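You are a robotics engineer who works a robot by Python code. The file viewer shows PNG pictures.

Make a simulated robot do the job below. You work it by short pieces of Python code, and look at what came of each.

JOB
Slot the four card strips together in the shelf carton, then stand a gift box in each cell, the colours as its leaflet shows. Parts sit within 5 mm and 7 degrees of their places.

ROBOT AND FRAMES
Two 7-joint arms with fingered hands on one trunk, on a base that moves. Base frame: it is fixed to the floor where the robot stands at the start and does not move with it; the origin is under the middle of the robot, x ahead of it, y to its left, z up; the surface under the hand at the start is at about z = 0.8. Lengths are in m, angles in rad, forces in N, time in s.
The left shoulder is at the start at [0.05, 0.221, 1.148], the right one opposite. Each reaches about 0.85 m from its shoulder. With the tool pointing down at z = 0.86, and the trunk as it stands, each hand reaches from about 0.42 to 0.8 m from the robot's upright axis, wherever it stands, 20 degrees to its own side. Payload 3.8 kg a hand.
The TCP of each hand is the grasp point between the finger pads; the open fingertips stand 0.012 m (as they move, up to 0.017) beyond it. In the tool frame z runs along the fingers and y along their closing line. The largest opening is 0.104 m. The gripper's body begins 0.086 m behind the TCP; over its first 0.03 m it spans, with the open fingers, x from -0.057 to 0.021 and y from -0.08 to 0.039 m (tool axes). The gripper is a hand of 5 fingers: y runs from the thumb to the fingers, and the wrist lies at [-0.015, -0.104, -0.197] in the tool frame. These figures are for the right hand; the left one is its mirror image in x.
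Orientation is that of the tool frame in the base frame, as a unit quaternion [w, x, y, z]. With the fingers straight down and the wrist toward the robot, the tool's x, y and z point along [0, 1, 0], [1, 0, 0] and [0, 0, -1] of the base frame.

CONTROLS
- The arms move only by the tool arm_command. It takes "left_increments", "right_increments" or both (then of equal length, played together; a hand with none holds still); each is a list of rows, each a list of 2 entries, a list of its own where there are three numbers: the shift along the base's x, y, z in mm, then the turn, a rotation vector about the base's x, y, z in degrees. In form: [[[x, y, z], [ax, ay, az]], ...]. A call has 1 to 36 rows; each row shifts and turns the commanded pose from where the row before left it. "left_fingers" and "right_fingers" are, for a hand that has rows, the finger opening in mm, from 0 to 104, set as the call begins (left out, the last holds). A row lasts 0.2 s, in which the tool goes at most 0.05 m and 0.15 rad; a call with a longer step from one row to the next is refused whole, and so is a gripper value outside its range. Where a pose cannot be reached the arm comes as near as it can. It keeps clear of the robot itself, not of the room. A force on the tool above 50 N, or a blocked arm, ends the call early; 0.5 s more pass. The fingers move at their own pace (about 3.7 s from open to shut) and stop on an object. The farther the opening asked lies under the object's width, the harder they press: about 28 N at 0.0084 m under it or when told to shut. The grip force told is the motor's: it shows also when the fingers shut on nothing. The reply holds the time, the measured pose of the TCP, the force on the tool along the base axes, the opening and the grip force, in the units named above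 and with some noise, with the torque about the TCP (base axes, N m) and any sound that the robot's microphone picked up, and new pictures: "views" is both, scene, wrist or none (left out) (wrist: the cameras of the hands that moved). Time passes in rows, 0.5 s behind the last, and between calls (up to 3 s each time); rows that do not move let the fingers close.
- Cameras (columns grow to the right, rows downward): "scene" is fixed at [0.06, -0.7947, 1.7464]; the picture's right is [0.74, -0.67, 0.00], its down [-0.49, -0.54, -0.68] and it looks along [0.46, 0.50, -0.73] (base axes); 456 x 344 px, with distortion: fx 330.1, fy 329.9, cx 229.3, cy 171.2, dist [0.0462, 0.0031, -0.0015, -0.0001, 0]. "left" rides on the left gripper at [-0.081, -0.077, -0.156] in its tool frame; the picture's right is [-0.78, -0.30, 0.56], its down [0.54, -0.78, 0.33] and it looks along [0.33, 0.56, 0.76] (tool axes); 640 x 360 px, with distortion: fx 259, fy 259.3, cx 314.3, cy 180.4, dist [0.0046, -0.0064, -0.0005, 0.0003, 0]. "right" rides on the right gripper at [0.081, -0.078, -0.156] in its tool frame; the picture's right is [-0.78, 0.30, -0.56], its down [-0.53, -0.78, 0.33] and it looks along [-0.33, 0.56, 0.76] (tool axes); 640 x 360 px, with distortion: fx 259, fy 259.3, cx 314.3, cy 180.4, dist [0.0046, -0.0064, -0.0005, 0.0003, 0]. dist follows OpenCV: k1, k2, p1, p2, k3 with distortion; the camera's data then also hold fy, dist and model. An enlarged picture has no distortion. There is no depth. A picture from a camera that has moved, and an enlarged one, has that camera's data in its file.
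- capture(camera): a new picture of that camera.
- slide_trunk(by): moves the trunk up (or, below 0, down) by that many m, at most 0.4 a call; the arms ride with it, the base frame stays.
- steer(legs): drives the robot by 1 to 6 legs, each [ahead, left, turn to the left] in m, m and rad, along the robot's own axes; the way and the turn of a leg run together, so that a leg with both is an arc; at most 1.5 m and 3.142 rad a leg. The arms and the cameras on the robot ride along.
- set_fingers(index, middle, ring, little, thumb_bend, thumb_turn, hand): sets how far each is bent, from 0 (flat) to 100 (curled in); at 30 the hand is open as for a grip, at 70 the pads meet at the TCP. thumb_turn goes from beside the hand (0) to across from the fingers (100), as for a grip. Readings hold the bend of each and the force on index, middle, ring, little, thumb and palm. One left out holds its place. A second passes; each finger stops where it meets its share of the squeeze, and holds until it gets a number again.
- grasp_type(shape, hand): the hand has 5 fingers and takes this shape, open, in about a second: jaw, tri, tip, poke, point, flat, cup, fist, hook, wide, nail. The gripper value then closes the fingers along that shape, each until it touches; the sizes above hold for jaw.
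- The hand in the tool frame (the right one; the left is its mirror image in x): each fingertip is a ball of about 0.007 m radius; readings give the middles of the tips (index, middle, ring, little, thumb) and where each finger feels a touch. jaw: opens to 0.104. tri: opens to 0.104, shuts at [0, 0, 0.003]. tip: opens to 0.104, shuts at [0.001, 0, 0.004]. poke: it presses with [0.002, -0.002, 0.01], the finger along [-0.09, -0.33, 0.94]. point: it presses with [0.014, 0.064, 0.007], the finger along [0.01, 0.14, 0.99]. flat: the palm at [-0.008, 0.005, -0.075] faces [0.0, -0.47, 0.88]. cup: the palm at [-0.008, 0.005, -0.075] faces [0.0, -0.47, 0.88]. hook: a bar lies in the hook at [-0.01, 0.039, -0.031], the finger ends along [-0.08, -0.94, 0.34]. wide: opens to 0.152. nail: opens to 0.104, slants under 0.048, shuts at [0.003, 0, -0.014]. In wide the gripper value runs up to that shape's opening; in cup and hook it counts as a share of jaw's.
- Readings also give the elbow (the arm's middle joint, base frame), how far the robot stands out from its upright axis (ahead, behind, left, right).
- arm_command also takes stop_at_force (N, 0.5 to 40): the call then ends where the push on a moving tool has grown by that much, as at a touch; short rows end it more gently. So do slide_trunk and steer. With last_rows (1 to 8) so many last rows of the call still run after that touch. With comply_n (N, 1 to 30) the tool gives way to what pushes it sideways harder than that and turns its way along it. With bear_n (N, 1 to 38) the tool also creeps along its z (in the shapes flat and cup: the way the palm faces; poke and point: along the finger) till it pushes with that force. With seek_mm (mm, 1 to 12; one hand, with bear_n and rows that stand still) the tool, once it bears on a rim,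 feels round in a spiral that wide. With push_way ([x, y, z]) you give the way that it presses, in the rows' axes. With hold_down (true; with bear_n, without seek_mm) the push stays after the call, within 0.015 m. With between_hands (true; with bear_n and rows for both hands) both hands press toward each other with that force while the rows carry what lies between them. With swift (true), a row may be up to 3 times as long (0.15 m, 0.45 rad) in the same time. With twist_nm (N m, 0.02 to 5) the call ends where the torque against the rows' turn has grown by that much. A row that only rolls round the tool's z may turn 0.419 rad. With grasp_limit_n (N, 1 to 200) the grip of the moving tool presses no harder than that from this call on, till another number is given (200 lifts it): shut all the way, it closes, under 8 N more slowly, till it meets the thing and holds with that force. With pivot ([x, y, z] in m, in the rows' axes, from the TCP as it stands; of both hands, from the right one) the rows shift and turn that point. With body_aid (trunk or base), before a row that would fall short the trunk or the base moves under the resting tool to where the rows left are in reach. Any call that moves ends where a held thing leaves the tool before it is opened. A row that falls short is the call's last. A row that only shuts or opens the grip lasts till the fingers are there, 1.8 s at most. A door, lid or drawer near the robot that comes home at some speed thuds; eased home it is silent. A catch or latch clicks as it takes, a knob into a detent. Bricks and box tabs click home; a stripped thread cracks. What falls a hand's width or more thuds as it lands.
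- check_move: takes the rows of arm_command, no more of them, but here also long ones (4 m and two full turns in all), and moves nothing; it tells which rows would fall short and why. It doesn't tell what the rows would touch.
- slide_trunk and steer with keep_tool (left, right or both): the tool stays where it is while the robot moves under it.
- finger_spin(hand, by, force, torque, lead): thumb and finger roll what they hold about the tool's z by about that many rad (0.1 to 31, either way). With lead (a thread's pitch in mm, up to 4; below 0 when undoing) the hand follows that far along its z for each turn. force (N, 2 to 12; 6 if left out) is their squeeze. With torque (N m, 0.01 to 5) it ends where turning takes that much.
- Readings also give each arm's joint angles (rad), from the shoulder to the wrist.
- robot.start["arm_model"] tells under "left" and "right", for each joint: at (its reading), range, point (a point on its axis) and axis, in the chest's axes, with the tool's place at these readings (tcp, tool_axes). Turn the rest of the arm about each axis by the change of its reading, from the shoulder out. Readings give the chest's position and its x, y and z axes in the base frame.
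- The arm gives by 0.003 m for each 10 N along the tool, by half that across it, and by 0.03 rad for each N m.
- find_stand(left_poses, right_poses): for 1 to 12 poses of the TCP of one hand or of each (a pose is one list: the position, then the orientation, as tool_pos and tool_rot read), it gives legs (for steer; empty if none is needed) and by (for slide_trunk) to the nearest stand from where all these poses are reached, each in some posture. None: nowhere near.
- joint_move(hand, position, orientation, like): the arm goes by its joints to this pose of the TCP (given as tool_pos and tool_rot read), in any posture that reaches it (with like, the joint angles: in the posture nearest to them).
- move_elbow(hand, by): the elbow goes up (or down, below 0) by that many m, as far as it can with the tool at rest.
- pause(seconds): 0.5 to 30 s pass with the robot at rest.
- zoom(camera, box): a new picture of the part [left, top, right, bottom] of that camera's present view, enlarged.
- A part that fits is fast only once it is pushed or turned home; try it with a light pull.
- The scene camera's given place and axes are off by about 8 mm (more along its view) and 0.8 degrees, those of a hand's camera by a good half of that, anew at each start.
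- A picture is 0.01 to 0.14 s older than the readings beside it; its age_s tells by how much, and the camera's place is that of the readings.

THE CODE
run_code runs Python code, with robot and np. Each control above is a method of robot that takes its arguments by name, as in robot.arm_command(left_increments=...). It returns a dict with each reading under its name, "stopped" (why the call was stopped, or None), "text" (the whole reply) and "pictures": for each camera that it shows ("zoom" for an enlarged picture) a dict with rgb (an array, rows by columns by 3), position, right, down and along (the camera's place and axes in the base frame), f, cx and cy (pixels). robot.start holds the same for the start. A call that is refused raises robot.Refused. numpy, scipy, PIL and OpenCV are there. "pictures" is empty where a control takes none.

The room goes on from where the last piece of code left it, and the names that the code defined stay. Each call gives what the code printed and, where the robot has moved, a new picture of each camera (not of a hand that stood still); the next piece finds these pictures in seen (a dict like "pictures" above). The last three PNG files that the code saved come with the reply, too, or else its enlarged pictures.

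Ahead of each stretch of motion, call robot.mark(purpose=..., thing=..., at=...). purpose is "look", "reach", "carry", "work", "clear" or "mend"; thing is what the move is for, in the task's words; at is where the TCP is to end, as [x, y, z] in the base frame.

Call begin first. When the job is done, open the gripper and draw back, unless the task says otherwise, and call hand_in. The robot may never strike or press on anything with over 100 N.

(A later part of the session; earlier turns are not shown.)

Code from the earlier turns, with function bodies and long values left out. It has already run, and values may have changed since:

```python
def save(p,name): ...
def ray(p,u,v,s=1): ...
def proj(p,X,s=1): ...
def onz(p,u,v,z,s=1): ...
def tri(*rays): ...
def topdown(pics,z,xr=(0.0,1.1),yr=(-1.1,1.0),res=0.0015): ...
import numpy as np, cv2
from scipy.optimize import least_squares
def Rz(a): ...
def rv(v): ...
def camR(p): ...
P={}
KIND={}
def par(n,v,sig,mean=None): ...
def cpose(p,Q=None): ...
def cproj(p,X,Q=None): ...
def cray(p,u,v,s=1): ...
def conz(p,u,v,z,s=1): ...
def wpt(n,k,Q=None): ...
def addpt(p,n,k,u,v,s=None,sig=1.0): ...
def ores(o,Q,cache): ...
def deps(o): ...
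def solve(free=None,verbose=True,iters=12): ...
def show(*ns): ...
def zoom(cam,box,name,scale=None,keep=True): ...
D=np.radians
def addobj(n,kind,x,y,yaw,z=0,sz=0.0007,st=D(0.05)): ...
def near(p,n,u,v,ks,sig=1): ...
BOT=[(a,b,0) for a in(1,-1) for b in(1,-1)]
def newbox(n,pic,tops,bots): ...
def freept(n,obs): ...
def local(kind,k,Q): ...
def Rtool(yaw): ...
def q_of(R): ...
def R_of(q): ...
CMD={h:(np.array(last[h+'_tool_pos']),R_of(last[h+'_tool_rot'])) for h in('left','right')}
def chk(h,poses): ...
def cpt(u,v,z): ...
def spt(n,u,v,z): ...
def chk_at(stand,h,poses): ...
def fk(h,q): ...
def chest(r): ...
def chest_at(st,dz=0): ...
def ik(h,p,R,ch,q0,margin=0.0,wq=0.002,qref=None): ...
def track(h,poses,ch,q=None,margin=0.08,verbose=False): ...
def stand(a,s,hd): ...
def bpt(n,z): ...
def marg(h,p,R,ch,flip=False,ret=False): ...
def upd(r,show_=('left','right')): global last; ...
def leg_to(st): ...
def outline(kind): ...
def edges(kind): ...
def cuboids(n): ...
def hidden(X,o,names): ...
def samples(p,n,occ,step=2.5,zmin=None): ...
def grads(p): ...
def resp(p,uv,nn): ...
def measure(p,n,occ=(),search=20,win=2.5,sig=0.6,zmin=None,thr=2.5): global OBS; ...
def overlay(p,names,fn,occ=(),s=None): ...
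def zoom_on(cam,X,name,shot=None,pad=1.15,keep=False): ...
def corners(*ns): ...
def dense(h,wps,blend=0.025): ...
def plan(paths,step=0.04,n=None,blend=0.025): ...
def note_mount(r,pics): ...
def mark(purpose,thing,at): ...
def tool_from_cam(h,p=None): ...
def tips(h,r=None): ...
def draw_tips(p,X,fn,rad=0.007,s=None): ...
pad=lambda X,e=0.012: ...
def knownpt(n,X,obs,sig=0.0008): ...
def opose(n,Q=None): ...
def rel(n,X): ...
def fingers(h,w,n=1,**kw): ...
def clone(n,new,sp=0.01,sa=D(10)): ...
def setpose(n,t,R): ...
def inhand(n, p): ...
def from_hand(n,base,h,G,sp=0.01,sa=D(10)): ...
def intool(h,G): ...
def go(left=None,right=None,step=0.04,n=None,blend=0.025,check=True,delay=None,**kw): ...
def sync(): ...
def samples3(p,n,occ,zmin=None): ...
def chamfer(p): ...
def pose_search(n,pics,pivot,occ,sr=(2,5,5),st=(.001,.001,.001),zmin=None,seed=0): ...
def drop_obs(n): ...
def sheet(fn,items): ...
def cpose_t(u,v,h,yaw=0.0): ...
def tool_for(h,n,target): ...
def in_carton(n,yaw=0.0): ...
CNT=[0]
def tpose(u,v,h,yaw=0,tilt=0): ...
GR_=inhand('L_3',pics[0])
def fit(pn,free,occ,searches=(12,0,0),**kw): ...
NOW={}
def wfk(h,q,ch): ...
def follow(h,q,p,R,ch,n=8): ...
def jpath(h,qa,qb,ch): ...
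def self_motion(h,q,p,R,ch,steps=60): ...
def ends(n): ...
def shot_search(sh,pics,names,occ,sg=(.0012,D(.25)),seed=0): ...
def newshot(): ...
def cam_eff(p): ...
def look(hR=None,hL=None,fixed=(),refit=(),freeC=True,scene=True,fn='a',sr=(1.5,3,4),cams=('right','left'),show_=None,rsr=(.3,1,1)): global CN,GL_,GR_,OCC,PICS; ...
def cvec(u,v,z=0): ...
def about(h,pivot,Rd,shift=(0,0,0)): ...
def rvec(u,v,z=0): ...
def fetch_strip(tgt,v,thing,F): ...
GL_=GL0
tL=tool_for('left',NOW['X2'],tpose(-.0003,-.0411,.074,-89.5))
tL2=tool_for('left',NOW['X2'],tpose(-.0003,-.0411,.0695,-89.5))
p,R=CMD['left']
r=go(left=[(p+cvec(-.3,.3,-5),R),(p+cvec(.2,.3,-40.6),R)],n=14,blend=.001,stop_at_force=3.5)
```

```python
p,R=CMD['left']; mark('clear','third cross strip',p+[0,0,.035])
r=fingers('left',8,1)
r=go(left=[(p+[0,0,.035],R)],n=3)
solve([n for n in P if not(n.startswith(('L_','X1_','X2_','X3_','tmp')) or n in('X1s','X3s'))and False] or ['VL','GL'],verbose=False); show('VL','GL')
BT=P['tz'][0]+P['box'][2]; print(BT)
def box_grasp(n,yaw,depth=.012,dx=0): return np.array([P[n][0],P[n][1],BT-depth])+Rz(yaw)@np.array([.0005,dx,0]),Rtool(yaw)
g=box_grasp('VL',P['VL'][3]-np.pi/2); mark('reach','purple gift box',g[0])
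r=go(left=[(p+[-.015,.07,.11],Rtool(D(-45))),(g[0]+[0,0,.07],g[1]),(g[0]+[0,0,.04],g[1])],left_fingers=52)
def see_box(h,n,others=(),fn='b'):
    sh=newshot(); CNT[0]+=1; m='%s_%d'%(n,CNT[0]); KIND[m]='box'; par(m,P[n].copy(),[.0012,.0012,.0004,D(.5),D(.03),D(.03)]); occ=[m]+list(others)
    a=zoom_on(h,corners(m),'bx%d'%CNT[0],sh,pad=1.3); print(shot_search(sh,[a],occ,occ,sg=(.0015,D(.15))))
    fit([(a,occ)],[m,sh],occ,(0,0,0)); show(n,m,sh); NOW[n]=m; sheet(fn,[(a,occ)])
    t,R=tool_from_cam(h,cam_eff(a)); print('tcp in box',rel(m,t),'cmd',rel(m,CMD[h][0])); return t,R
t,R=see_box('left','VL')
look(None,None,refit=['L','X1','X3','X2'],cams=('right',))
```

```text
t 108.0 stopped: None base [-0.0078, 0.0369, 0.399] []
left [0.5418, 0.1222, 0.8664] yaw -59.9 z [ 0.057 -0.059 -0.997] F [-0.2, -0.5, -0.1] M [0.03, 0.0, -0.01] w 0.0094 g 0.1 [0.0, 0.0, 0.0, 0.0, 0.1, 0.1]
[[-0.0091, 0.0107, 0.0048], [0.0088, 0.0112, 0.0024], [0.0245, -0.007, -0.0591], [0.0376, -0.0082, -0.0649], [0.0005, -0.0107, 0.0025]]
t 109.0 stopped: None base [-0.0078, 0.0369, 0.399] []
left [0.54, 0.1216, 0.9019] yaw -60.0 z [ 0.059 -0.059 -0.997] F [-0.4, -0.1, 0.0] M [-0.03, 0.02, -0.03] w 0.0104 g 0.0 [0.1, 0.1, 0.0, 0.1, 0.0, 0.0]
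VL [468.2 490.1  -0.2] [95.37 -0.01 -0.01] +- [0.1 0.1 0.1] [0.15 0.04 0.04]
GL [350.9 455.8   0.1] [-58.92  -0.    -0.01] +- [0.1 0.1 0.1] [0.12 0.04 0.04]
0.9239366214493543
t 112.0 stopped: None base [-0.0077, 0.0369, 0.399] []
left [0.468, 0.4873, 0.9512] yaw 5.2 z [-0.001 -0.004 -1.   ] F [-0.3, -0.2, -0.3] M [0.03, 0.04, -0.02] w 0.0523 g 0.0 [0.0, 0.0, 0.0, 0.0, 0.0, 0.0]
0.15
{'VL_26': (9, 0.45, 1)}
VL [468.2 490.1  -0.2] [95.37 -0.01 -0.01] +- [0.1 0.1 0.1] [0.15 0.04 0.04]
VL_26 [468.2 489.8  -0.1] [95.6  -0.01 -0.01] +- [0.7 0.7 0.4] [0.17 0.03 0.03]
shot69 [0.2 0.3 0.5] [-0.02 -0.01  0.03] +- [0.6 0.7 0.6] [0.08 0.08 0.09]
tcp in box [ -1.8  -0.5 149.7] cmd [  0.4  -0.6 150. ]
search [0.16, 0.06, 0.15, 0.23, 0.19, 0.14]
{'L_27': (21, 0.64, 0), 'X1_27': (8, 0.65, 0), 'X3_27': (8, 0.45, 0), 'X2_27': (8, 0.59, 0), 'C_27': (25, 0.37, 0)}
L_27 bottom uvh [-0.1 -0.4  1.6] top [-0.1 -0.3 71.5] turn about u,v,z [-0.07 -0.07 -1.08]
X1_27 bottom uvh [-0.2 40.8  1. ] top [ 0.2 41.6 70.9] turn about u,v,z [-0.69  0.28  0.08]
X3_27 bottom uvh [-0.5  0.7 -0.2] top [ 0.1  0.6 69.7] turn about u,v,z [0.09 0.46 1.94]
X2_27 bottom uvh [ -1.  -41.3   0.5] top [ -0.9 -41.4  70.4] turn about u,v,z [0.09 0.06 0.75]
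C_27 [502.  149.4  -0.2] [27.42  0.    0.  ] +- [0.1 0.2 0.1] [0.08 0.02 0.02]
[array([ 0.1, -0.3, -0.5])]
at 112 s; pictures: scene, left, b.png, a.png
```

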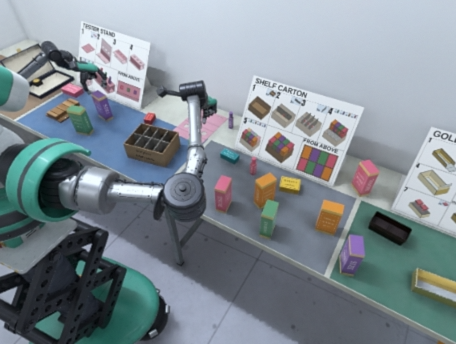

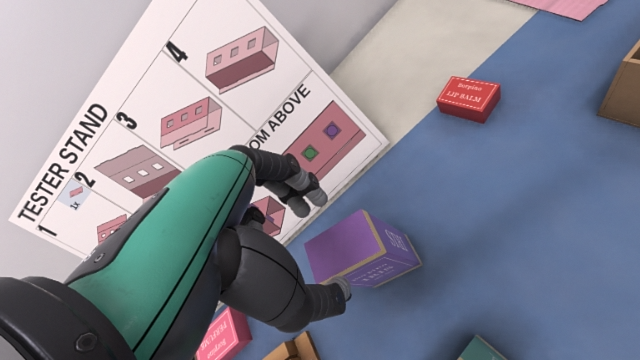

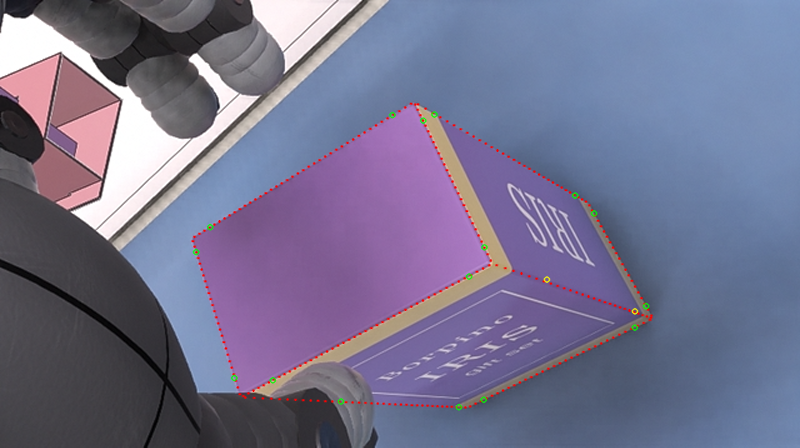

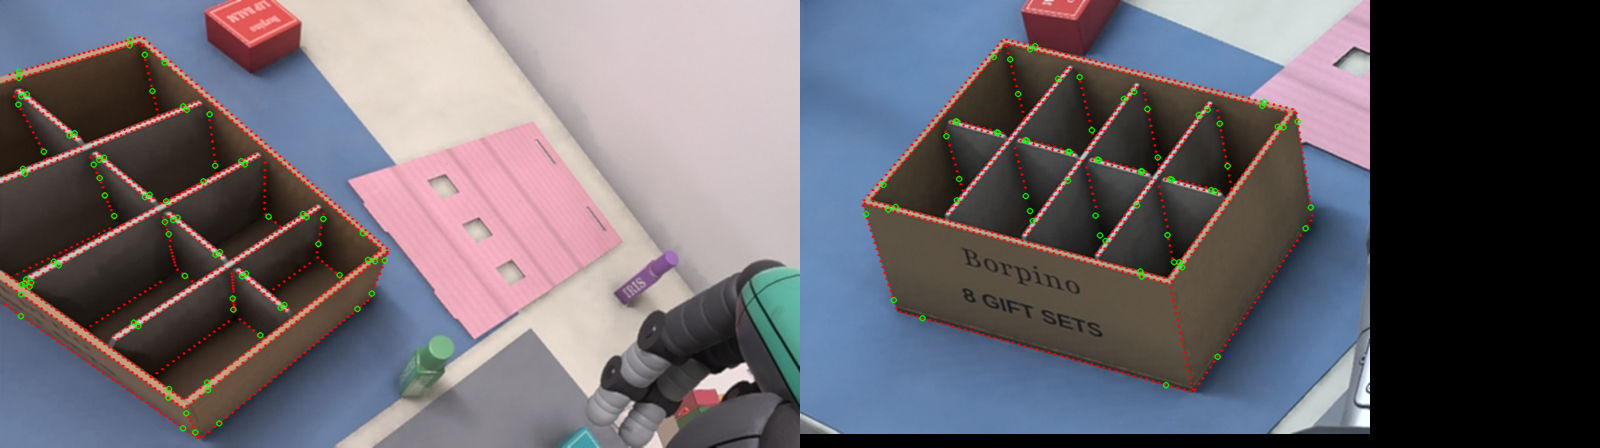

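```python
from scipy.optimize import linprog
def cell_planes(row,col,h=.068):
    o,Rc=cpose_t(0,0,0); W,Ln,H,t,fl=P['carton']; hw,hl=W/2-t,Ln/2-t; pl=[]
    c=np.array([row*.033,(1.5-col)*.0417,h])
    for b in ['L']+[['X1','X3','X2'][j] for j in(col-1,col) if 0<=j<3]:
        a,R=opose(NOW[b]); a=(a-o)@Rc; nn=Rc.T@R[:,0]; nn=nn*np.sign(nn@(c-a)); pl.append((b,nn,nn@a+.001))
    pl.append(('wall',np.array([-row,0,0.]),-hw))
    if col==0: pl.append(('lwall',np.array([0,-1.,0]),-hl))
    if col==3: pl.append(('rwall',np.array([0,1.,0]),-hl))
    return pl
def cell_pose(row,col,h=.068):
    a,b,_=P['box']; cs=np.array([(i*a/2,j*b/2) for i in(1,-1) for j in(1,-1)]); pl=cell_planes(row,col,h)
    def gaps(x): X=np.c_[cs@Rz(x[2])[:2,:2].T+x[:2],np.full(4,h)]; return np.array([X@nn-d for _,nn,d in pl])
    s=least_squares(lambda x: np.exp(-gaps(x).ravel()*700),[row*.033,(1.5-col)*.0417,0],x_scale=[.001,.001,.02]); x=s.x
    print('cell',row,col,(x[:2]*1000).round(1),np.degrees(x[2]).round(2),'gaps',(gaps(x).min(1)*1000).round(1)); return x[0],x[1],np.degrees(x[2])
def box_gaps(n,row,col):
    o,Rc=cpose_t(0,0,0); X=np.array([(wpt(n,k)-o)@Rc for k in BOT]); print('bottom h',(X[:,2]*1000).round(1),'gaps',{b:round(float((np.c_[X[:,:2],np.minimum(X[:,2],.069)]@nn-d).min()*1000),1) for b,nn,d in cell_planes(row,col)})
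def grip_box(h,n,tgt,thing,F=10):
    global GL_,GR_
    mark('reach',thing,tgt[0]); r=go(**{h:[tgt]},n=4)
    assert r['stopped'] is None and max(r[h+'_finger forces'])<1.0
    r=fingers(h,0,1,grasp_limit_n=F); assert r[h+'_finger forces'][4]>3
    G=inhand(NOW[n],robot.capture(camera=h)['pictures'][h]); print(intool(h,G))
    if h=='left': GL_=G
    else: GR_=G
    return G
def box_target(h,n,row,col,hh,yaw0):
    u,v,yw=cell_pose(row,col); return tool_for(h,n,tpose(u,v,hh,yw+yaw0))
G=grip_box('left','VL',(CMD['left'][0]+[0,.0015,-.04],Rtool(D(5.6))),'purple gift box')
from_hand('tmp','VL','left',G); tL=box_target('left','tmp',1,1,.081,0); print(tL)
p,R=CMD['left']; mark('carry','purple gift box',tL[0]-[0,0,.081])
r=go(left=[(p+[0,0,.03],R)],n=3); print(r['left_fingertips'])
r=go(left=[(p+[0,0,.11],R),(tL[0]+[0,0,.025],tL[1]),tL],blend=.03); print(r['left_fingertips'],r['left_joint angles'])
NOW['VL']='VL'; GRID=['L','X1','X3','X2']
look(None,'VL',refit=GRID,show_=[0,2,3,4],sr=(2,2,3)); cell_pose(1,1); box_gaps(NOW['VL'],1,1)
```

```text
t 113.2 stopped: None base [-0.0077, 0.0369, 0.399] []
left [0.4681, 0.4896, 0.9108] yaw 5.7 z [ 0.001 -0.001 -1.   ] F [-0.1, 0.3, 0.3] M [-0.01, 0.02, -0.02] w 0.0523 g 0.0 [0.0, 0.0, 0.0, 0.1, 0.1, 0.1]
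t 114.9 stopped: None base [-0.0078, 0.0369, 0.399] []
left [0.4684, 0.4893, 0.9107] yaw 5.7 z [ 0.001 -0.001 -1.   ] F [0.0, -0.6, 0.1] M [0.02, 0.02, -0.02] w 0.0342 g 10.2 [4.7, 4.3, 0.1, 0.0, 8.8, 0.0]
[[-0.0085, 0.0217, 0.0041], [0.0086, 0.0228, 0.0043], [0.0242, -0.0065, -0.0592], [0.0361, -0.0075, -0.0658], [-0.0001, -0.0239, 0.0037]]
(array([  -1.2,    1.2, -110.1]), array([ 0.13, -0.07, 89.96]))
cell 1 1 [33.4 21.8] 0.8 gaps [0.8 0.2 0.1 1.1]
(array([0.5206, 0.1854, 0.9965]), array([[ 0.8812,  0.4728, -0.0003],
       [ 0.4728, -0.8812,  0.0001],
       [-0.0002, -0.0002, -1.    ]]))
t 116.0 stopped: None base [-0.0078, 0.0369, 0.399] []
left [0.4687, 0.4892, 0.9423] yaw 5.7 z [ 0.001 -0.001 -1.   ] F [0.5, 0.0, -1.0] M [0.0, 0.01, 0.01] w 0.0323 g 9.7 [4.4, 4.3, 0.0, 0.0, 8.9, 0.0]
[[-0.0093, 0.0219, 0.0039], [0.008, 0.0218, 0.0043], [0.0255, -0.0048, -0.0648], [0.0371, -0.0058, -0.0699], [0.0002, -0.0247, 0.0025]]
t 119.3 stopped: None base [-0.0078, 0.037, 0.399] []
left [0.5208, 0.1826, 0.9947] yaw -61.9 z [ 0.004 -0.001 -1.   ] F [0.0, 0.7, -0.8] M [-0.05, 0.02, 0.0] w 0.0323 g 9.7 [4.7, 4.2, 0.1, 0.2, 8.9, 0.0]
[[-0.0093, 0.0219, 0.0039], [0.008, 0.0218, 0.0043], [0.0257, -0.0043, -0.0644], [0.0379, -0.0047, -0.071], [-0.0007, -0.0247, 0.0033]] [1.318, 0.127, -0.806, 1.262, 1.29, -1.515, -0.579]
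search [0.18, 0.06, 0.09, 0.33, 0.13, 0.13, 0.13, 0.15]
{'VL_28': (32, 0.78, 1), 'L_28': (48, 0.36, 0), 'X1_28': (17, 0.34, 1), 'X3_28': (24, 0.45, 1), 'X2_28': (18, 0.38, 1), 'C_28': (44, 0.42, 2)}
left in hand (array([  -2. ,    0.7, -109.7]), array([ 0.19,  0.02, 89.82]))
VL_28 bottom uvh [33.1 23.3 79.7] top [ 32.4  23.1 201.6] turn about u,v,z [ 0.1  -0.3   0.51]
L_28 bottom uvh [0.3 0.  1.1] top [ 0.1  0.1 70.9] turn about u,v,z [-0.04 -0.18 -1.04]
X1_28 bottom uvh [ 0.6 41.6 -0.1] top [ 0.7 42.3 69.8] turn about u,v,z [-0.56  0.11 -0.16]
X3_28 bottom uvh [-0.   1.  -0.1] top [ 0.2  0.6 69.8] turn about u,v,z [0.35 0.18 1.67]
X2_28 bottom uvh [ -0.3 -41.    0.2] top [ -0.4 -41.   70.1] turn about u,v,z [ 0.04 -0.08  0.78]
C_28 [502.1 149.9  -0.2] [27.43 -0.    0.  ] +- [0.2 0.2 0.1] [0.08 0.02 0.02]
[array([ 0.3, -0.8, -0.1]), array([-0.4,  1. , -0.9])]
cell 1 1 [33.5 22. ] 0.47 gaps [0.8 0.6 0.5 1.1]
bottom h [79.9 79.8 79.6 79.5] gaps {'L': 0.4, 'X1': -0.8, 'X3': 1.9, 'wall': 1.5}
at 119 s; pictures: scene, left, a.png
```

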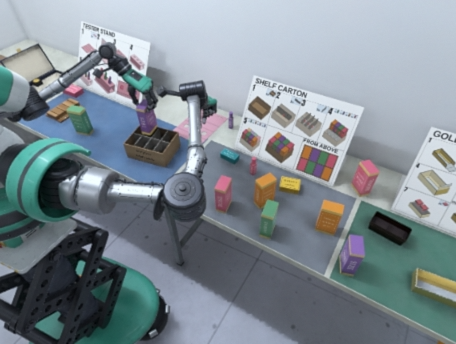

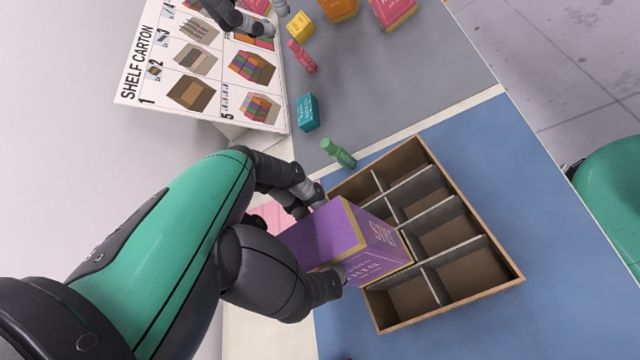

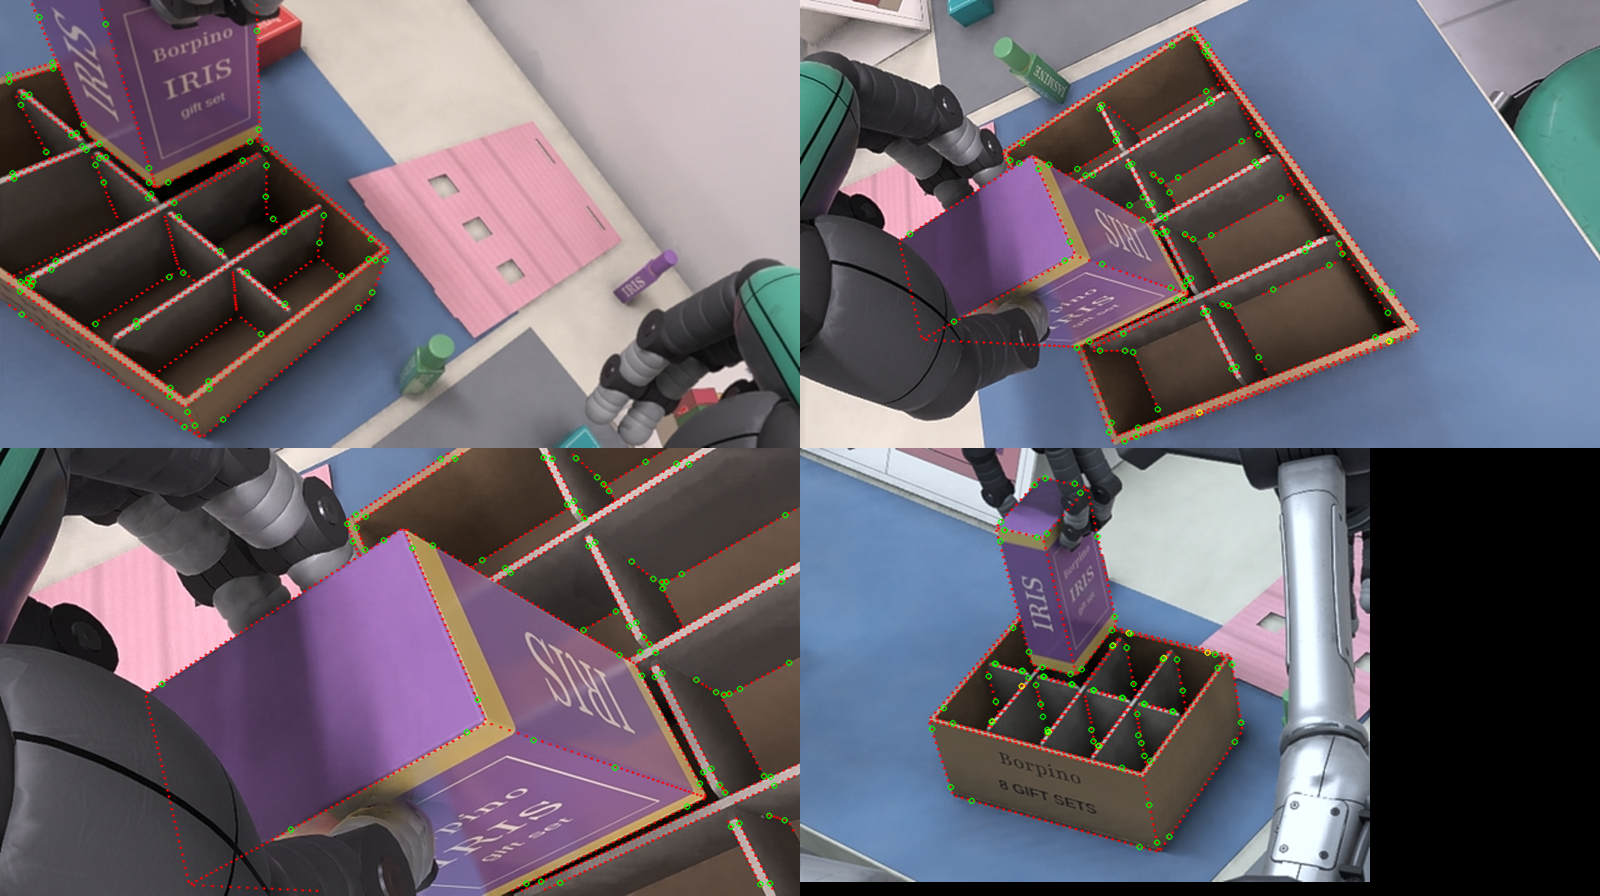

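```python
def shift_to(h,n,u,v,hh):
    o,Rc=cpose_t(u,v,hh); return CMD[h][0]+o-opose(n)[0],CMD[h][1]
r=go(left=[shift_to('left',NOW['VL'],.0337,.022,.073)],n=2)
look(None,'VL',refit=GRID,show_=[0,3],sr=(1,1,1)); cell_pose(1,1); box_gaps(NOW['VL'],1,1)
```

```text
t 120.0 stopped: None base [-0.0078, 0.0369, 0.399] []
left [0.5227, 0.1812, 0.9876] yaw -61.8 z [ 0.002 -0.001 -1.   ] F [-0.2, -0.4, 0.0] M [0.01, -0.01, -0.01] w 0.0323 g 10.3 [4.6, 4.2, 0.0, 0.1, 8.8, 0.0]
search [0.24, 0.06, 0.13, 0.31, 0.13, 0.12, 0.21, 0.13]
{'VL_29': (33, 0.79, 1), 'L_29': (51, 0.38, 1), 'X1_29': (18, 0.4, 1), 'X3_29': (23, 0.52, 1), 'X2_29': (19, 0.45, 1), 'C_29': (44, 0.5, 2)}
left in hand (array([  -2.1,    0.7, -109.8]), array([ 0.2 ,  0.07, 89.85]))
VL_29 bottom uvh [33.3 21.3 73.6] top [ 32.8  21.2 195.5] turn about u,v,z [ 0.04 -0.24  0.58]
L_29 bottom uvh [0.4 0.1 0.7] top [ 0.2  0.1 70.6] turn about u,v,z [-0.01 -0.15 -1.04]
X1_29 bottom uvh [ 0.7 41.8 -0.2] top [ 0.7 42.3 69.7] turn about u,v,z [-0.45  0.03 -0.18]
X3_29 bottom uvh [ 0.   1.  -0.2] top [ 0.3  0.6 69.7] turn about u,v,z [0.27 0.23 1.68]
X2_29 bottom uvh [ -0.3 -41.    0.1] top [ -0.4 -41.   70. ] turn about u,v,z [ 0.02 -0.1   0.78]
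C_29 [502.2 150.1  -0.2] [27.41 -0.    0.  ] +- [0.2 0.2 0.1] [0.08 0.02 0.02]
[array([ 0.1, -0.8, -0.2]), array([-0.2, -0.2, -0.5])]
cell 1 1 [33.5 22. ] 0.44 gaps [0.8 0.6 0.5 1. ]
bottom h [73.7 73.7 73.5 73.4] gaps {'L': 0.5, 'X1': 1.2, 'X3': -0.1, 'wall': 1.3}
at 120 s; pictures: scene, left, a.png
```

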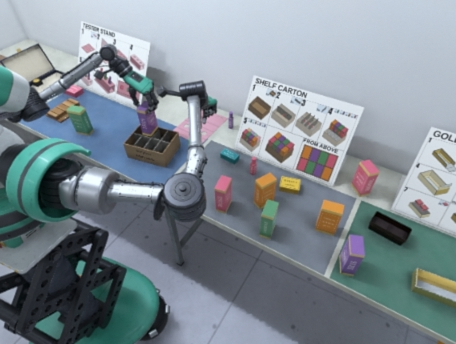

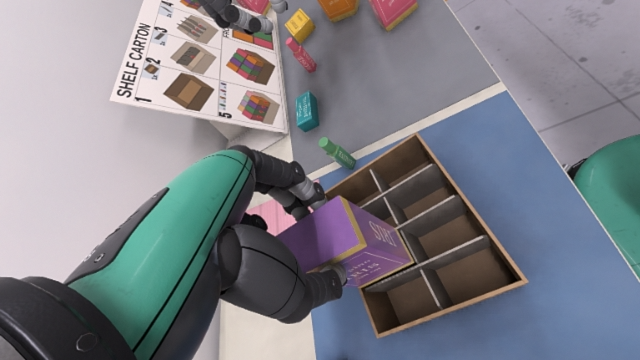

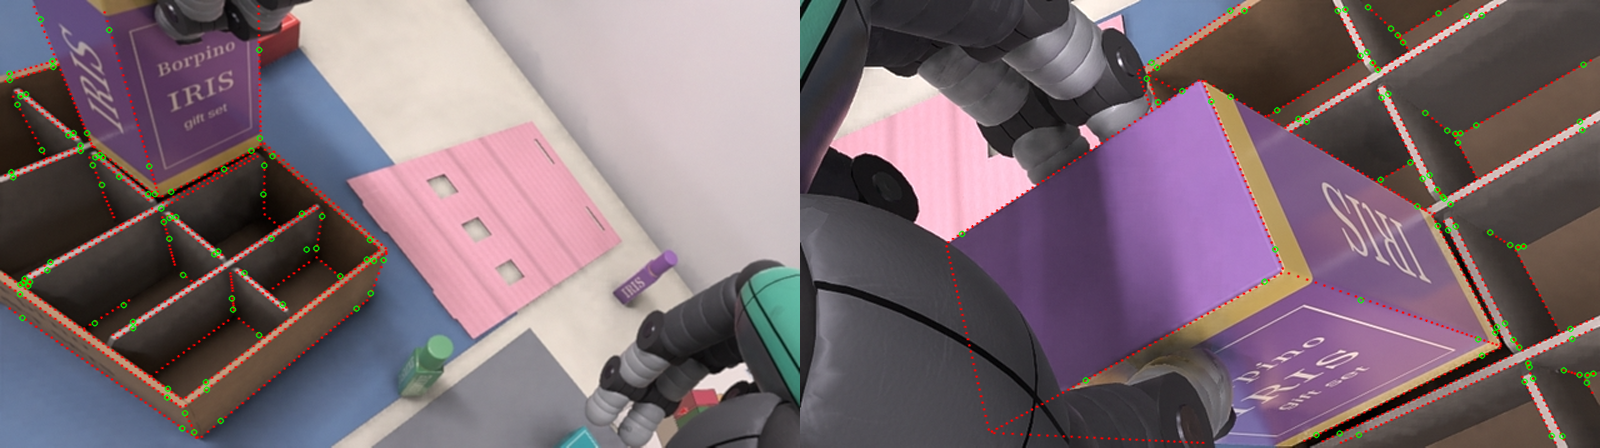

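```python
def enter(h,n,u,v,hh=.064,n_=6,stop=2.5):
    a=shift_to(h,n,u,v,.0718); b=shift_to(h,n,u,v,hh)
    return go(**{h:[a,b]},n=n_,blend=.001,stop_at_force=stop)
r=enter('left',NOW['VL'],.0336,.0218)
if r['stopped'] is None:
    p,R=CMD['left']; r=go(left=[(p+cvec(0,-1.2,-64),Rz(D(-.6))@R)],step=.005,stop_at_force=3)
look(None,'VL',refit=GRID,show_=[0,3],sr=(1,1,1)); box_gaps(NOW['VL'],1,1)
```

```text
t 121.5 stopped: None base [-0.0078, 0.0369, 0.399] []
left [0.5229, 0.1821, 0.98] yaw -61.8 z [ 0.002 -0.001 -1.   ] F [-0.3, 0.0, -0.4] M [0.0, 0.04, 0.02] w 0.0323 g 10.5 [4.6, 4.3, 0.1, 0.1, 8.8, 0.1]
t 125.0 stopped: None base [-0.0078, 0.0369, 0.399] []
left [0.5216, 0.1807, 0.915] yaw -62.5 z [ 0.004 -0.001 -1.   ] F [-0.7, 0.1, -0.9] M [0.01, -0.02, -0.02] w 0.0323 g 10.6 [4.6, 4.2, 0.0, 0.1, 8.8, 0.1]
search [0.27, 0.12, 0.33, 0.46, 0.12, 0.19, 0.16, 0.24]
{'VL_30': (24, 0.97, 1), 'L_30': (53, 0.37, 2), 'X1_30': (16, 0.42, 0), 'X3_30': (21, 0.41, 0), 'X2_30': (19, 0.46, 0), 'C_30': (44, 0.51, 1)}
left in hand (array([  -2.4,    0.5, -109.5]), array([ 0.26,  0.13, 89.93]))
VL_30 bottom uvh [33.5 21.   0.6] top [ 33.1  20.8 122.5] turn about u,v,z [ 0.1  -0.2   0.16]
L_30 bottom uvh [0.2 0.1 0.6] top [ 0.2  0.3 70.5] turn about u,v,z [-0.21 -0.04 -0.97]
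X1_30 bottom uvh [ 0.6 41.8 -0.3] top [ 0.7 42.3 69.6] turn about u,v,z [-0.37  0.08 -0.16]
X3_30 bottom uvh [ 0.   0.7 -0.3] top [-0.   0.6 69.6] turn about u,v,z [ 0.08 -0.04  0.93]
X2_30 bottom uvh [ -0.4 -40.8  -0.4] top [ -0.5 -41.1  69.5] turn about u,v,z [ 0.2  -0.09  0.71]
C_30 [502.2 149.4  -0.2] [27.37 -0.    0.  ] +- [0.1 0.2 0.1] [0.07 0.02 0.02]
[array([ 0.3, -0.4, -0.2]), array([-0.3,  0.6, -0.5])]
bottom h [0.7 0.7 0.5 0.5] gaps {'L': 0.9, 'X1': 1.3, 'X3': 0.0, 'wall': 1.2}
at 125 s; pictures: scene, left, a.png
```

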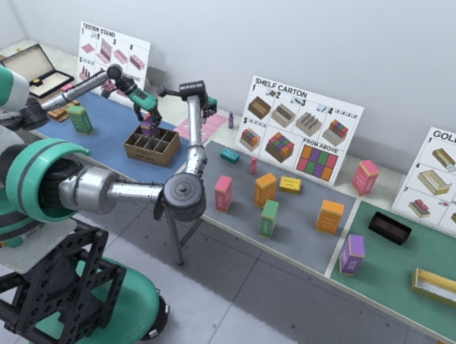

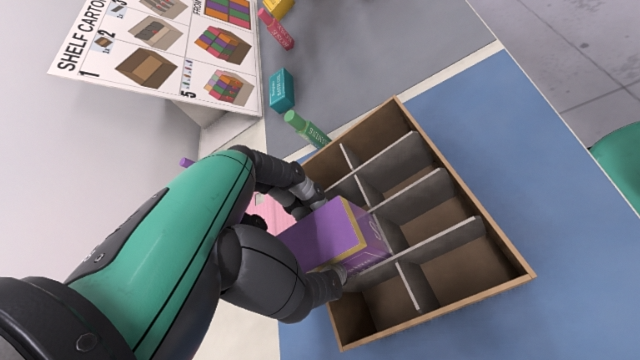

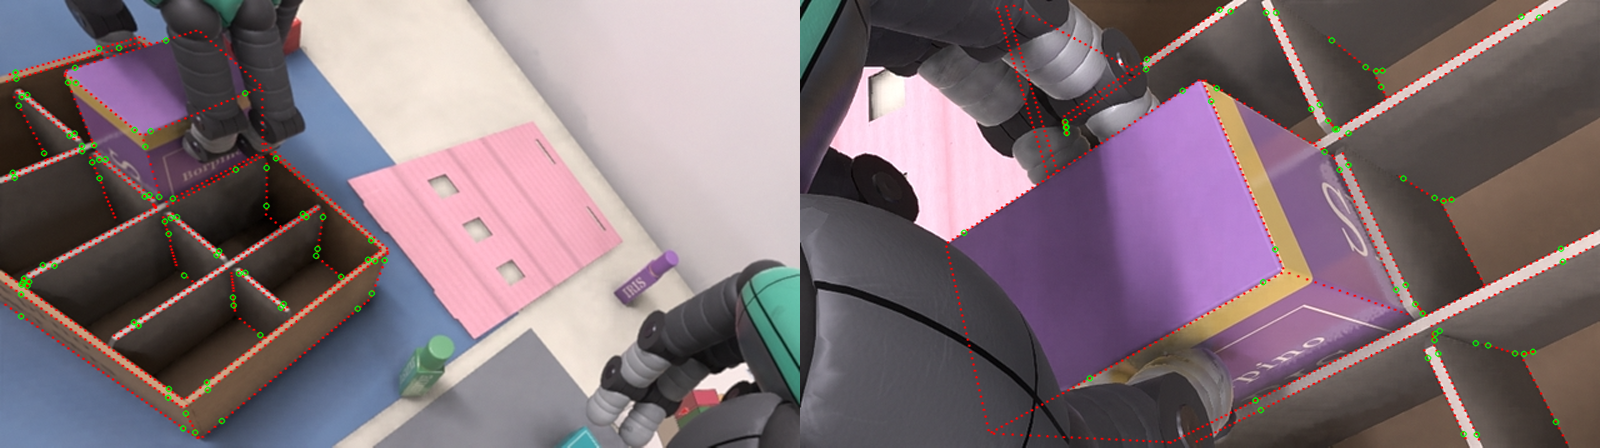

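```python
p,R=CMD['left']; mark('clear','purple gift box',p+[0,0,.05])
r=go(left=[(p+[0,0,-.0006],R)],n=2,left_fingers=77)
g=box_grasp('GL',P['GL'][3]); mark('reach','green gift box',g[0])
print(robot.check_move(**plan({'left':[(p+[0,0,.06],R),(g[0]+[0,0,.06],g[1]),g]}))['text'][:200])
r=go(left=[(p+[0,0,.06],R),(g[0]+[0,0,.065],g[1]),(g[0]+[0,0,.04],g[1])],blend=.03); print(r['left_joint angles'])
t,R=see_box('left','GL'); print(rel(NOW['GL'],tips('left')))
```

```text
t 127.0 stopped: None base [-0.0078, 0.0369, 0.399] []
left [0.5218, 0.1806, 0.9147] yaw -62.5 z [ 0.004 -0.001 -1.   ] F [0.2, 0.3, 1.0] M [-0.01, -0.05, 0.01] w 0.079 g 0.1 [0.0, 0.0, 0.0, 0.1, 0.0, 0.0]
every row is in reach
left fingertips at the last pose, as now bent (base frame): [[0.368, 0.409, 0.907], [0.381, 0.418, 0.907], [0.369, 0.472, 0.967], [0.379, 0.479, 0.973], [0.327, 0.493, 0.908]]
t 129.8 stopped: None base [-0.0077, 0.0369, 0.399] []
left [0.3519, 0.4513, 0.9514] yaw -59.0 z [-0.003 -0.003 -1.   ] F [0.7, 0.2, 1.1] M [-0.02, 0.02, -0.02] w 0.079 g 0.0 [0.0, 0.0, 0.1, 0.0, 0.1, 0.0]
[0.88, 0.881, -0.433, 1.665, 1.625, -1.63, -0.902]
0.16
{'GL_31': (9, 0.77, 0)}
GL [350.9 455.8   0.1] [-58.92  -0.    -0.01] +- [0.1 0.1 0.1] [0.12 0.04 0.04]
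GL_31 [350.6 456.2  -0. ] [-58.9   -0.    -0.01] +- [0.7 0.7 0.4] [0.18 0.03 0.03]
shot77 [-0.4 -0.4 -0.3] [ 0.01 -0.01  0.01] +- [0.6 0.7 0.6] [0.08 0.08 0.1 ]
tcp in box [  4.   -1.9 149.4] cmd [  1.    0.1 149.9]
[[ 50.2 -10.8 144.1]
 [ 48.7   5.8 145.3]
 [-43.4  -2.3 145.5]]
at 130 s; pictures: scene, left, b.png
```

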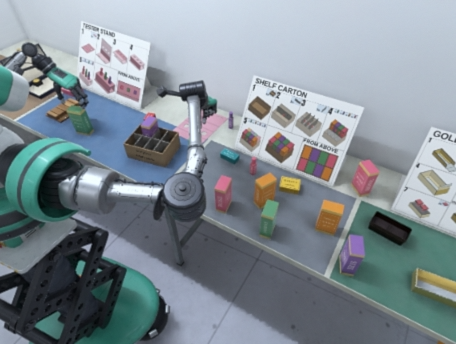

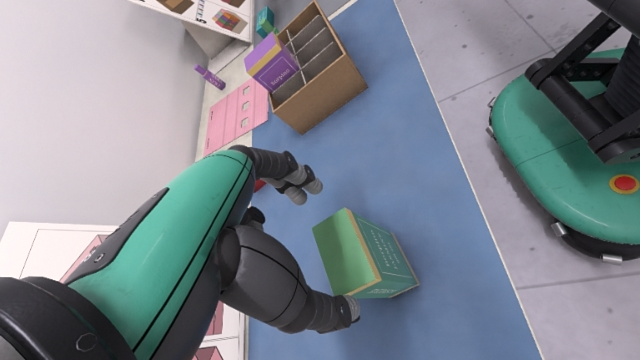

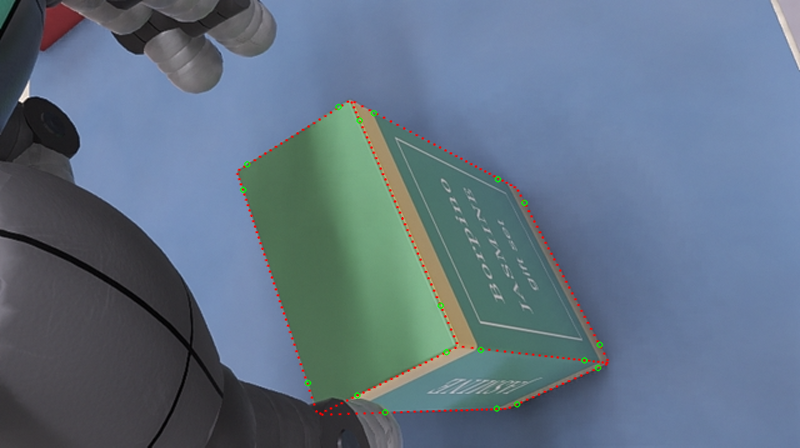

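```python
CMD['left']=(t,CMD['left'][1])
G=grip_box('left','GL',box_grasp(NOW['GL'],P[NOW['GL']][3],depth=.013),'green gift box')
from_hand('tmp','GL','left',G); tL=box_target('left','tmp',1,2,.078,0); print(tL)
p,R=CMD['left']; mark('carry','green gift box',tL[0]-[0,0,.078])
hi=tL[0]+cvec(0,-4,66)
r=go(left=[(p+[0,0,.03],R),(np.r_[p[:2]+[.01,-.03],1.03],Rz(D(8))@R),(hi+cvec(0,110,0),Rz(D(-25))@tL[1]),(hi,tL[1]),(tL[0]+cvec(0,-2,0),tL[1])],blend=.025); print(r['left_fingertips'],r['left_joint angles'])
look(None,'GL',refit=GRID+['VL'],show_=[0,2,3,4],sr=(2,2,3)); cell_pose(1,2); box_gaps(NOW['GL'],1,2)
```

```text
t 131.1 stopped: None base [-0.0078, 0.0369, 0.399] []
left [0.351, 0.4564, 0.9106] yaw -59.0 z [-0.003 -0.003 -1.   ] F [0.3, 0.5, 0.2] M [0.0, 0.02, -0.01] w 0.079 g 0.2 [0.0, 0.0, 0.1, 0.0, 0.1, 0.0]
t 133.2 stopped: None base [-0.0078, 0.0369, 0.399] []
left [0.3509, 0.4563, 0.9102] yaw -59.0 z [-0.004 -0.001 -1.   ] F [-0.2, -0.7, 0.0] M [0.01, -0.05, -0.03] w 0.0564 g 10.0 [4.6, 4.8, 0.0, 0.0, 9.5, 0.1]
[[-0.0078, 0.0344, 0.0039], [0.009, 0.0338, 0.0036], [0.0249, -0.0077, -0.0608], [0.0363, -0.0061, -0.0657], [-0.0001, -0.0381, 0.003]]
(array([   0.2,    0.8, -109. ]), array([ 0.28, -0.03,  0.15]))
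cell 1 2 [ 33.2 -19.8] 0.48 gaps [1.2 1.4 1.5 1.4]
(array([0.5413, 0.1464, 0.9925]), array([[-0.4671,  0.8842, -0.0001],
       [ 0.8842,  0.4671, -0.0001],
       [ 0.    , -0.0002, -1.    ]]))
t 137.3 stopped: None base [-0.0078, 0.0369, 0.399] []
left [0.5428, 0.1455, 0.9914] yaw 27.9 z [-0.001 -0.002 -1.   ] F [0.3, -1.1, -0.8] M [0.0, 0.0, 0.0] w 0.0547 g 9.8 [4.4, 5.3, 0.0, 0.0, 9.6, 0.0]
[[-0.008, 0.0325, 0.0038], [0.0082, 0.0339, 0.0032], [0.025, -0.0038, -0.0656], [0.0376, -0.0046, -0.071], [-0.0001, -0.0381, 0.003]] [1.571, 0.01, -1.292, 1.379, 0.737, -1.672, 1.306]
search [0.26, 0.11, 0.14, 0.34, 0.21, 0.19, 0.14, 0.27, 0.31]
{'GL_32': (41, 0.87, 0), 'L_32': (45, 0.37, 1), 'X1_32': (11, 0.56, 1), 'X3_32': (14, 0.31, 1), 'X2_32': (25, 0.35, 1), 'VL_32': (12, 0.7, 0), 'C_32': (51, 0.34, 2)}
left in hand (array([  -2.7,   -0.1, -108.7]), array([-0.72,  0.06,  0.39]))
GL_32 bottom uvh [ 31.3 -21.4  77.5] top [ 31.7 -20.1 199.4] turn about u,v,z [-0.62  0.16  0.88]
L_32 bottom uvh [ 0.3 -0.   0.6] top [ 0.3  0.1 70.5] turn about u,v,z [-0.07 -0.02 -0.93]
X1_32 bottom uvh [ 0.5 41.3 -0.1] top [ 0.8 42.2 69.8] turn about u,v,z [-0.76  0.29 -0.09]
X3_32 bottom uvh [-0.3  0.4  0.7] top [-0.1 -0.  70.6] turn about u,v,z [0.34 0.22 0.57]
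X2_32 bottom uvh [ -0.5 -41.    0.7] top [ -0.4 -41.3  70.6] turn about u,v,z [0.27 0.01 0.72]
VL_32 bottom uvh [35.4 22.4  0.2] top [ 33.7  20.6 122.1] turn about u,v,z [ 0.85 -0.84  1.54]
C_32 [502.3 149.8  -0.2] [27.44  0.    0.  ] +- [0.2 0.2 0.1] [0.08 0.02 0.02]
[array([-0.4, -0.6, -0.7]), array([-1.4, -1.2,  0.7])]
cell 1 2 [ 33.2 -20.3] 0.42 gaps [1.2 1.3 1.2 1.4]
bottom h [77.2 77.6 77.4 77.8] gaps {'L': -0.8, 'X3': 2.3, 'X2': 0.2, 'wall': 3.1}
at 137 s; pictures: scene, left, a.png
```

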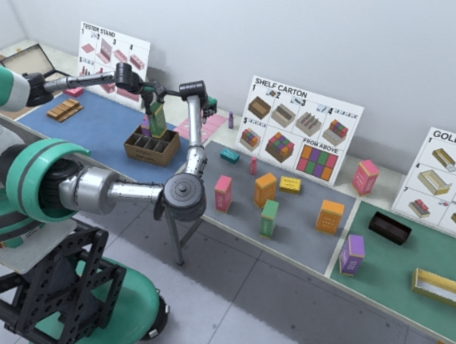

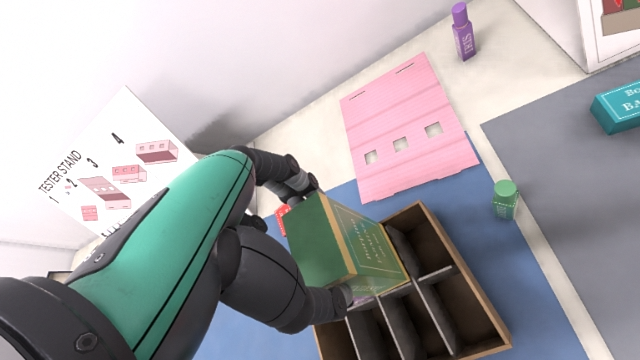

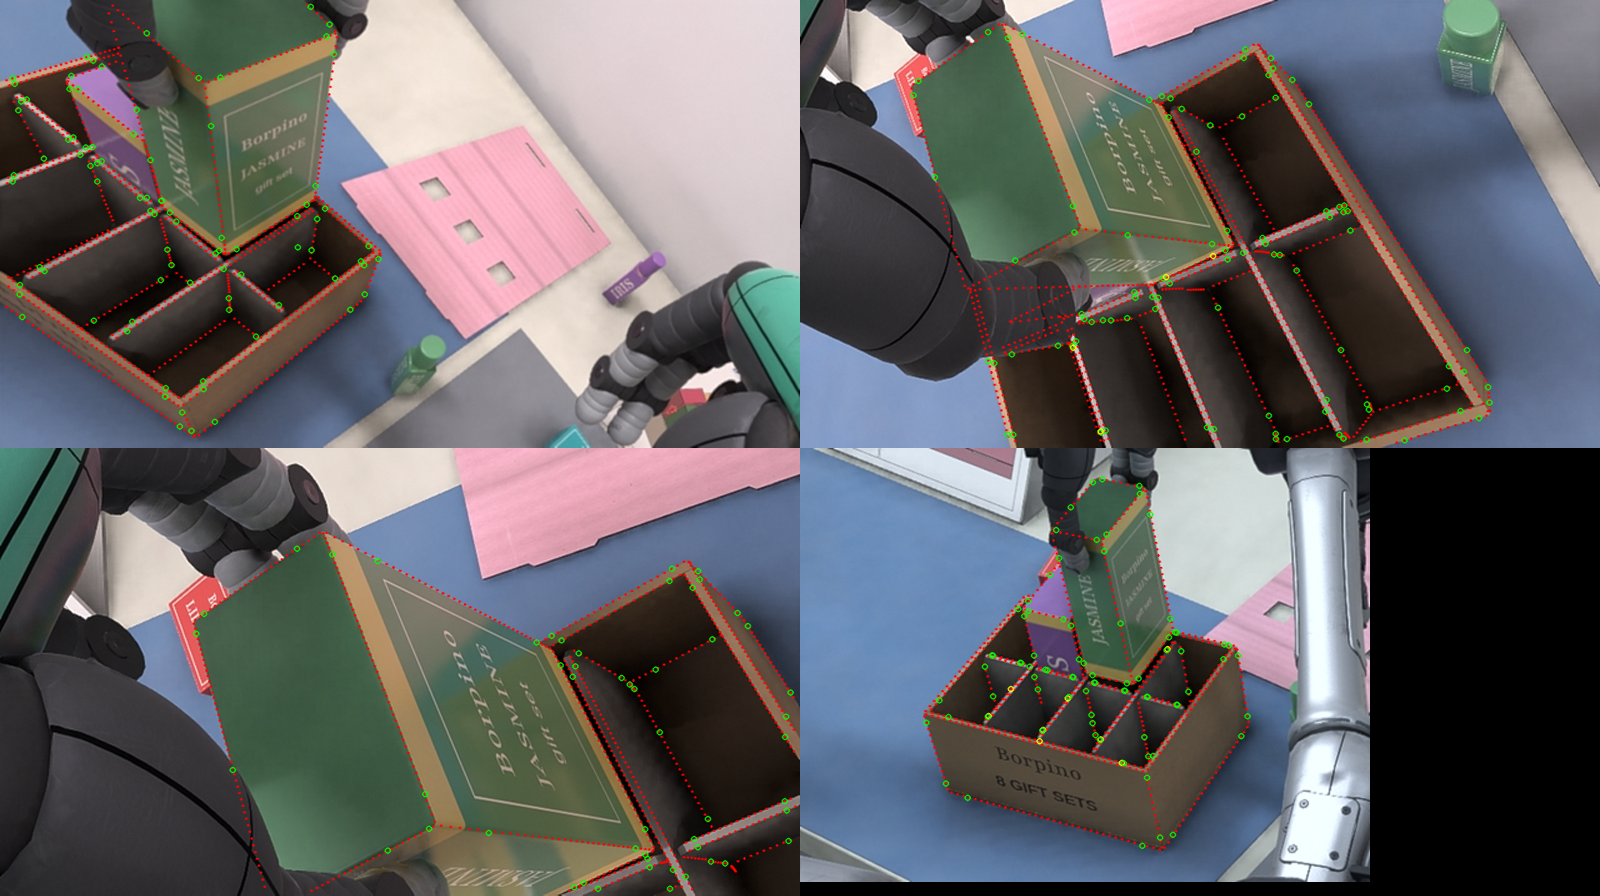

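```python
def enter(h,n,u,v,yw,hh=.064,stop=2.5):
    a=tool_for(h,n,tpose(u,v,.073,yw)); b=tool_for(h,n,tpose(u,v,hh,yw))
    return go(**{h:[a,b]},n=8,blend=.001,stop_at_force=stop)
r=enter('left',NOW['GL'],.0332,-.0204,0.4)
if r['stopped'] is None:
    p,R=CMD['left']; r=go(left=[(p+cvec(0,-.4,-63.8),Rz(D(-.3))@R)],step=.005,stop_at_force=3)
NOW['VL']='VL_30'
look(None,'GL',refit=GRID+['VL'],show_=[0,3],sr=(1,1,1)); box_gaps(NOW['GL'],1,2)
```

```text
t 139.4 stopped: None base [-0.0078, 0.0369, 0.399] []
left [0.5439, 0.1445, 0.9785] yaw 27.5 z [-0.004  0.012 -1.   ] F [0.3, -0.3, -1.1] M [0.0, -0.01, 0.02] w 0.0547 g 10.3 [4.5, 5.3, 0.0, 0.0, 9.8, 0.0]
t 142.7 stopped: None base [-0.0078, 0.0369, 0.399] []
left [0.5438, 0.1456, 0.9134] yaw 27.5 z [-0.004  0.012 -1.   ] F [0.0, 0.0, -0.6] M [0.06, -0.05, 0.01] w 0.0547 g 10.0 [4.4, 5.3, 0.0, 0.0, 9.8, 0.0]
search [0.31, 0.13, 0.05, 0.57, 0.28, 0.26, 0.23, 0.33, 0.74]
{'GL_33': (19, 0.78, 0), 'L_33': (52, 0.44, 1), 'X1_33': (13, 0.54, 0), 'X3_33': (15, 0.23, 0), 'X2_33': (24, 0.4, 0), 'VL_33': (11, 0.34, 0), 'C_33': (52, 0.34, 0)}
left in hand (array([  -3.9,   -0.3, -107.9]), array([-0.61,  0.44,  0.67]))
GL_33 bottom uvh [ 32.3 -20.6   0.9] top [ 32.9 -20.7 122.8] turn about u,v,z [0.06 0.24 0.64]
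L_33 bottom uvh [0.2 0.  0.9] top [ 0.1  0.1 70.8] turn about u,v,z [-0.06 -0.08 -0.96]
X1_33 bottom uvh [-0.6 39.8 -0.1] top [ 0.7 42.3 69.7] turn about u,v,z [-2.04  1.07  0.72]
X3_33 bottom uvh [-0.5  0.3  0.5] top [ 0.   0.1 70.4] turn about u,v,z [0.2  0.39 0.68]
X2_33 bottom uvh [ -0.6 -41.2   0.5] top [ -0.6 -41.3  70.4] turn about u,v,z [0.08 0.03 0.68]
VL_33 bottom uvh [33.9 19.8 -0.1] top [ 33.6  20.8 121.8] turn about u,v,z [-0.45 -0.14  0.71]
C_33 [502.2 149.2  -0.2] [27.4  0.   0. ] +- [0.1 0.2 0.1] [0.07 0.02 0.02]
[array([ 0.2, -0.7, -0.7]), array([-1.,  1.,  1.])]
bottom h [0.8 0.8 1.1 1. ] gaps {'L': 0.3, 'X3': 2.0, 'X2': 1.0, 'wall': 2.2}
at 143 s; pictures: scene, left, a.png
```

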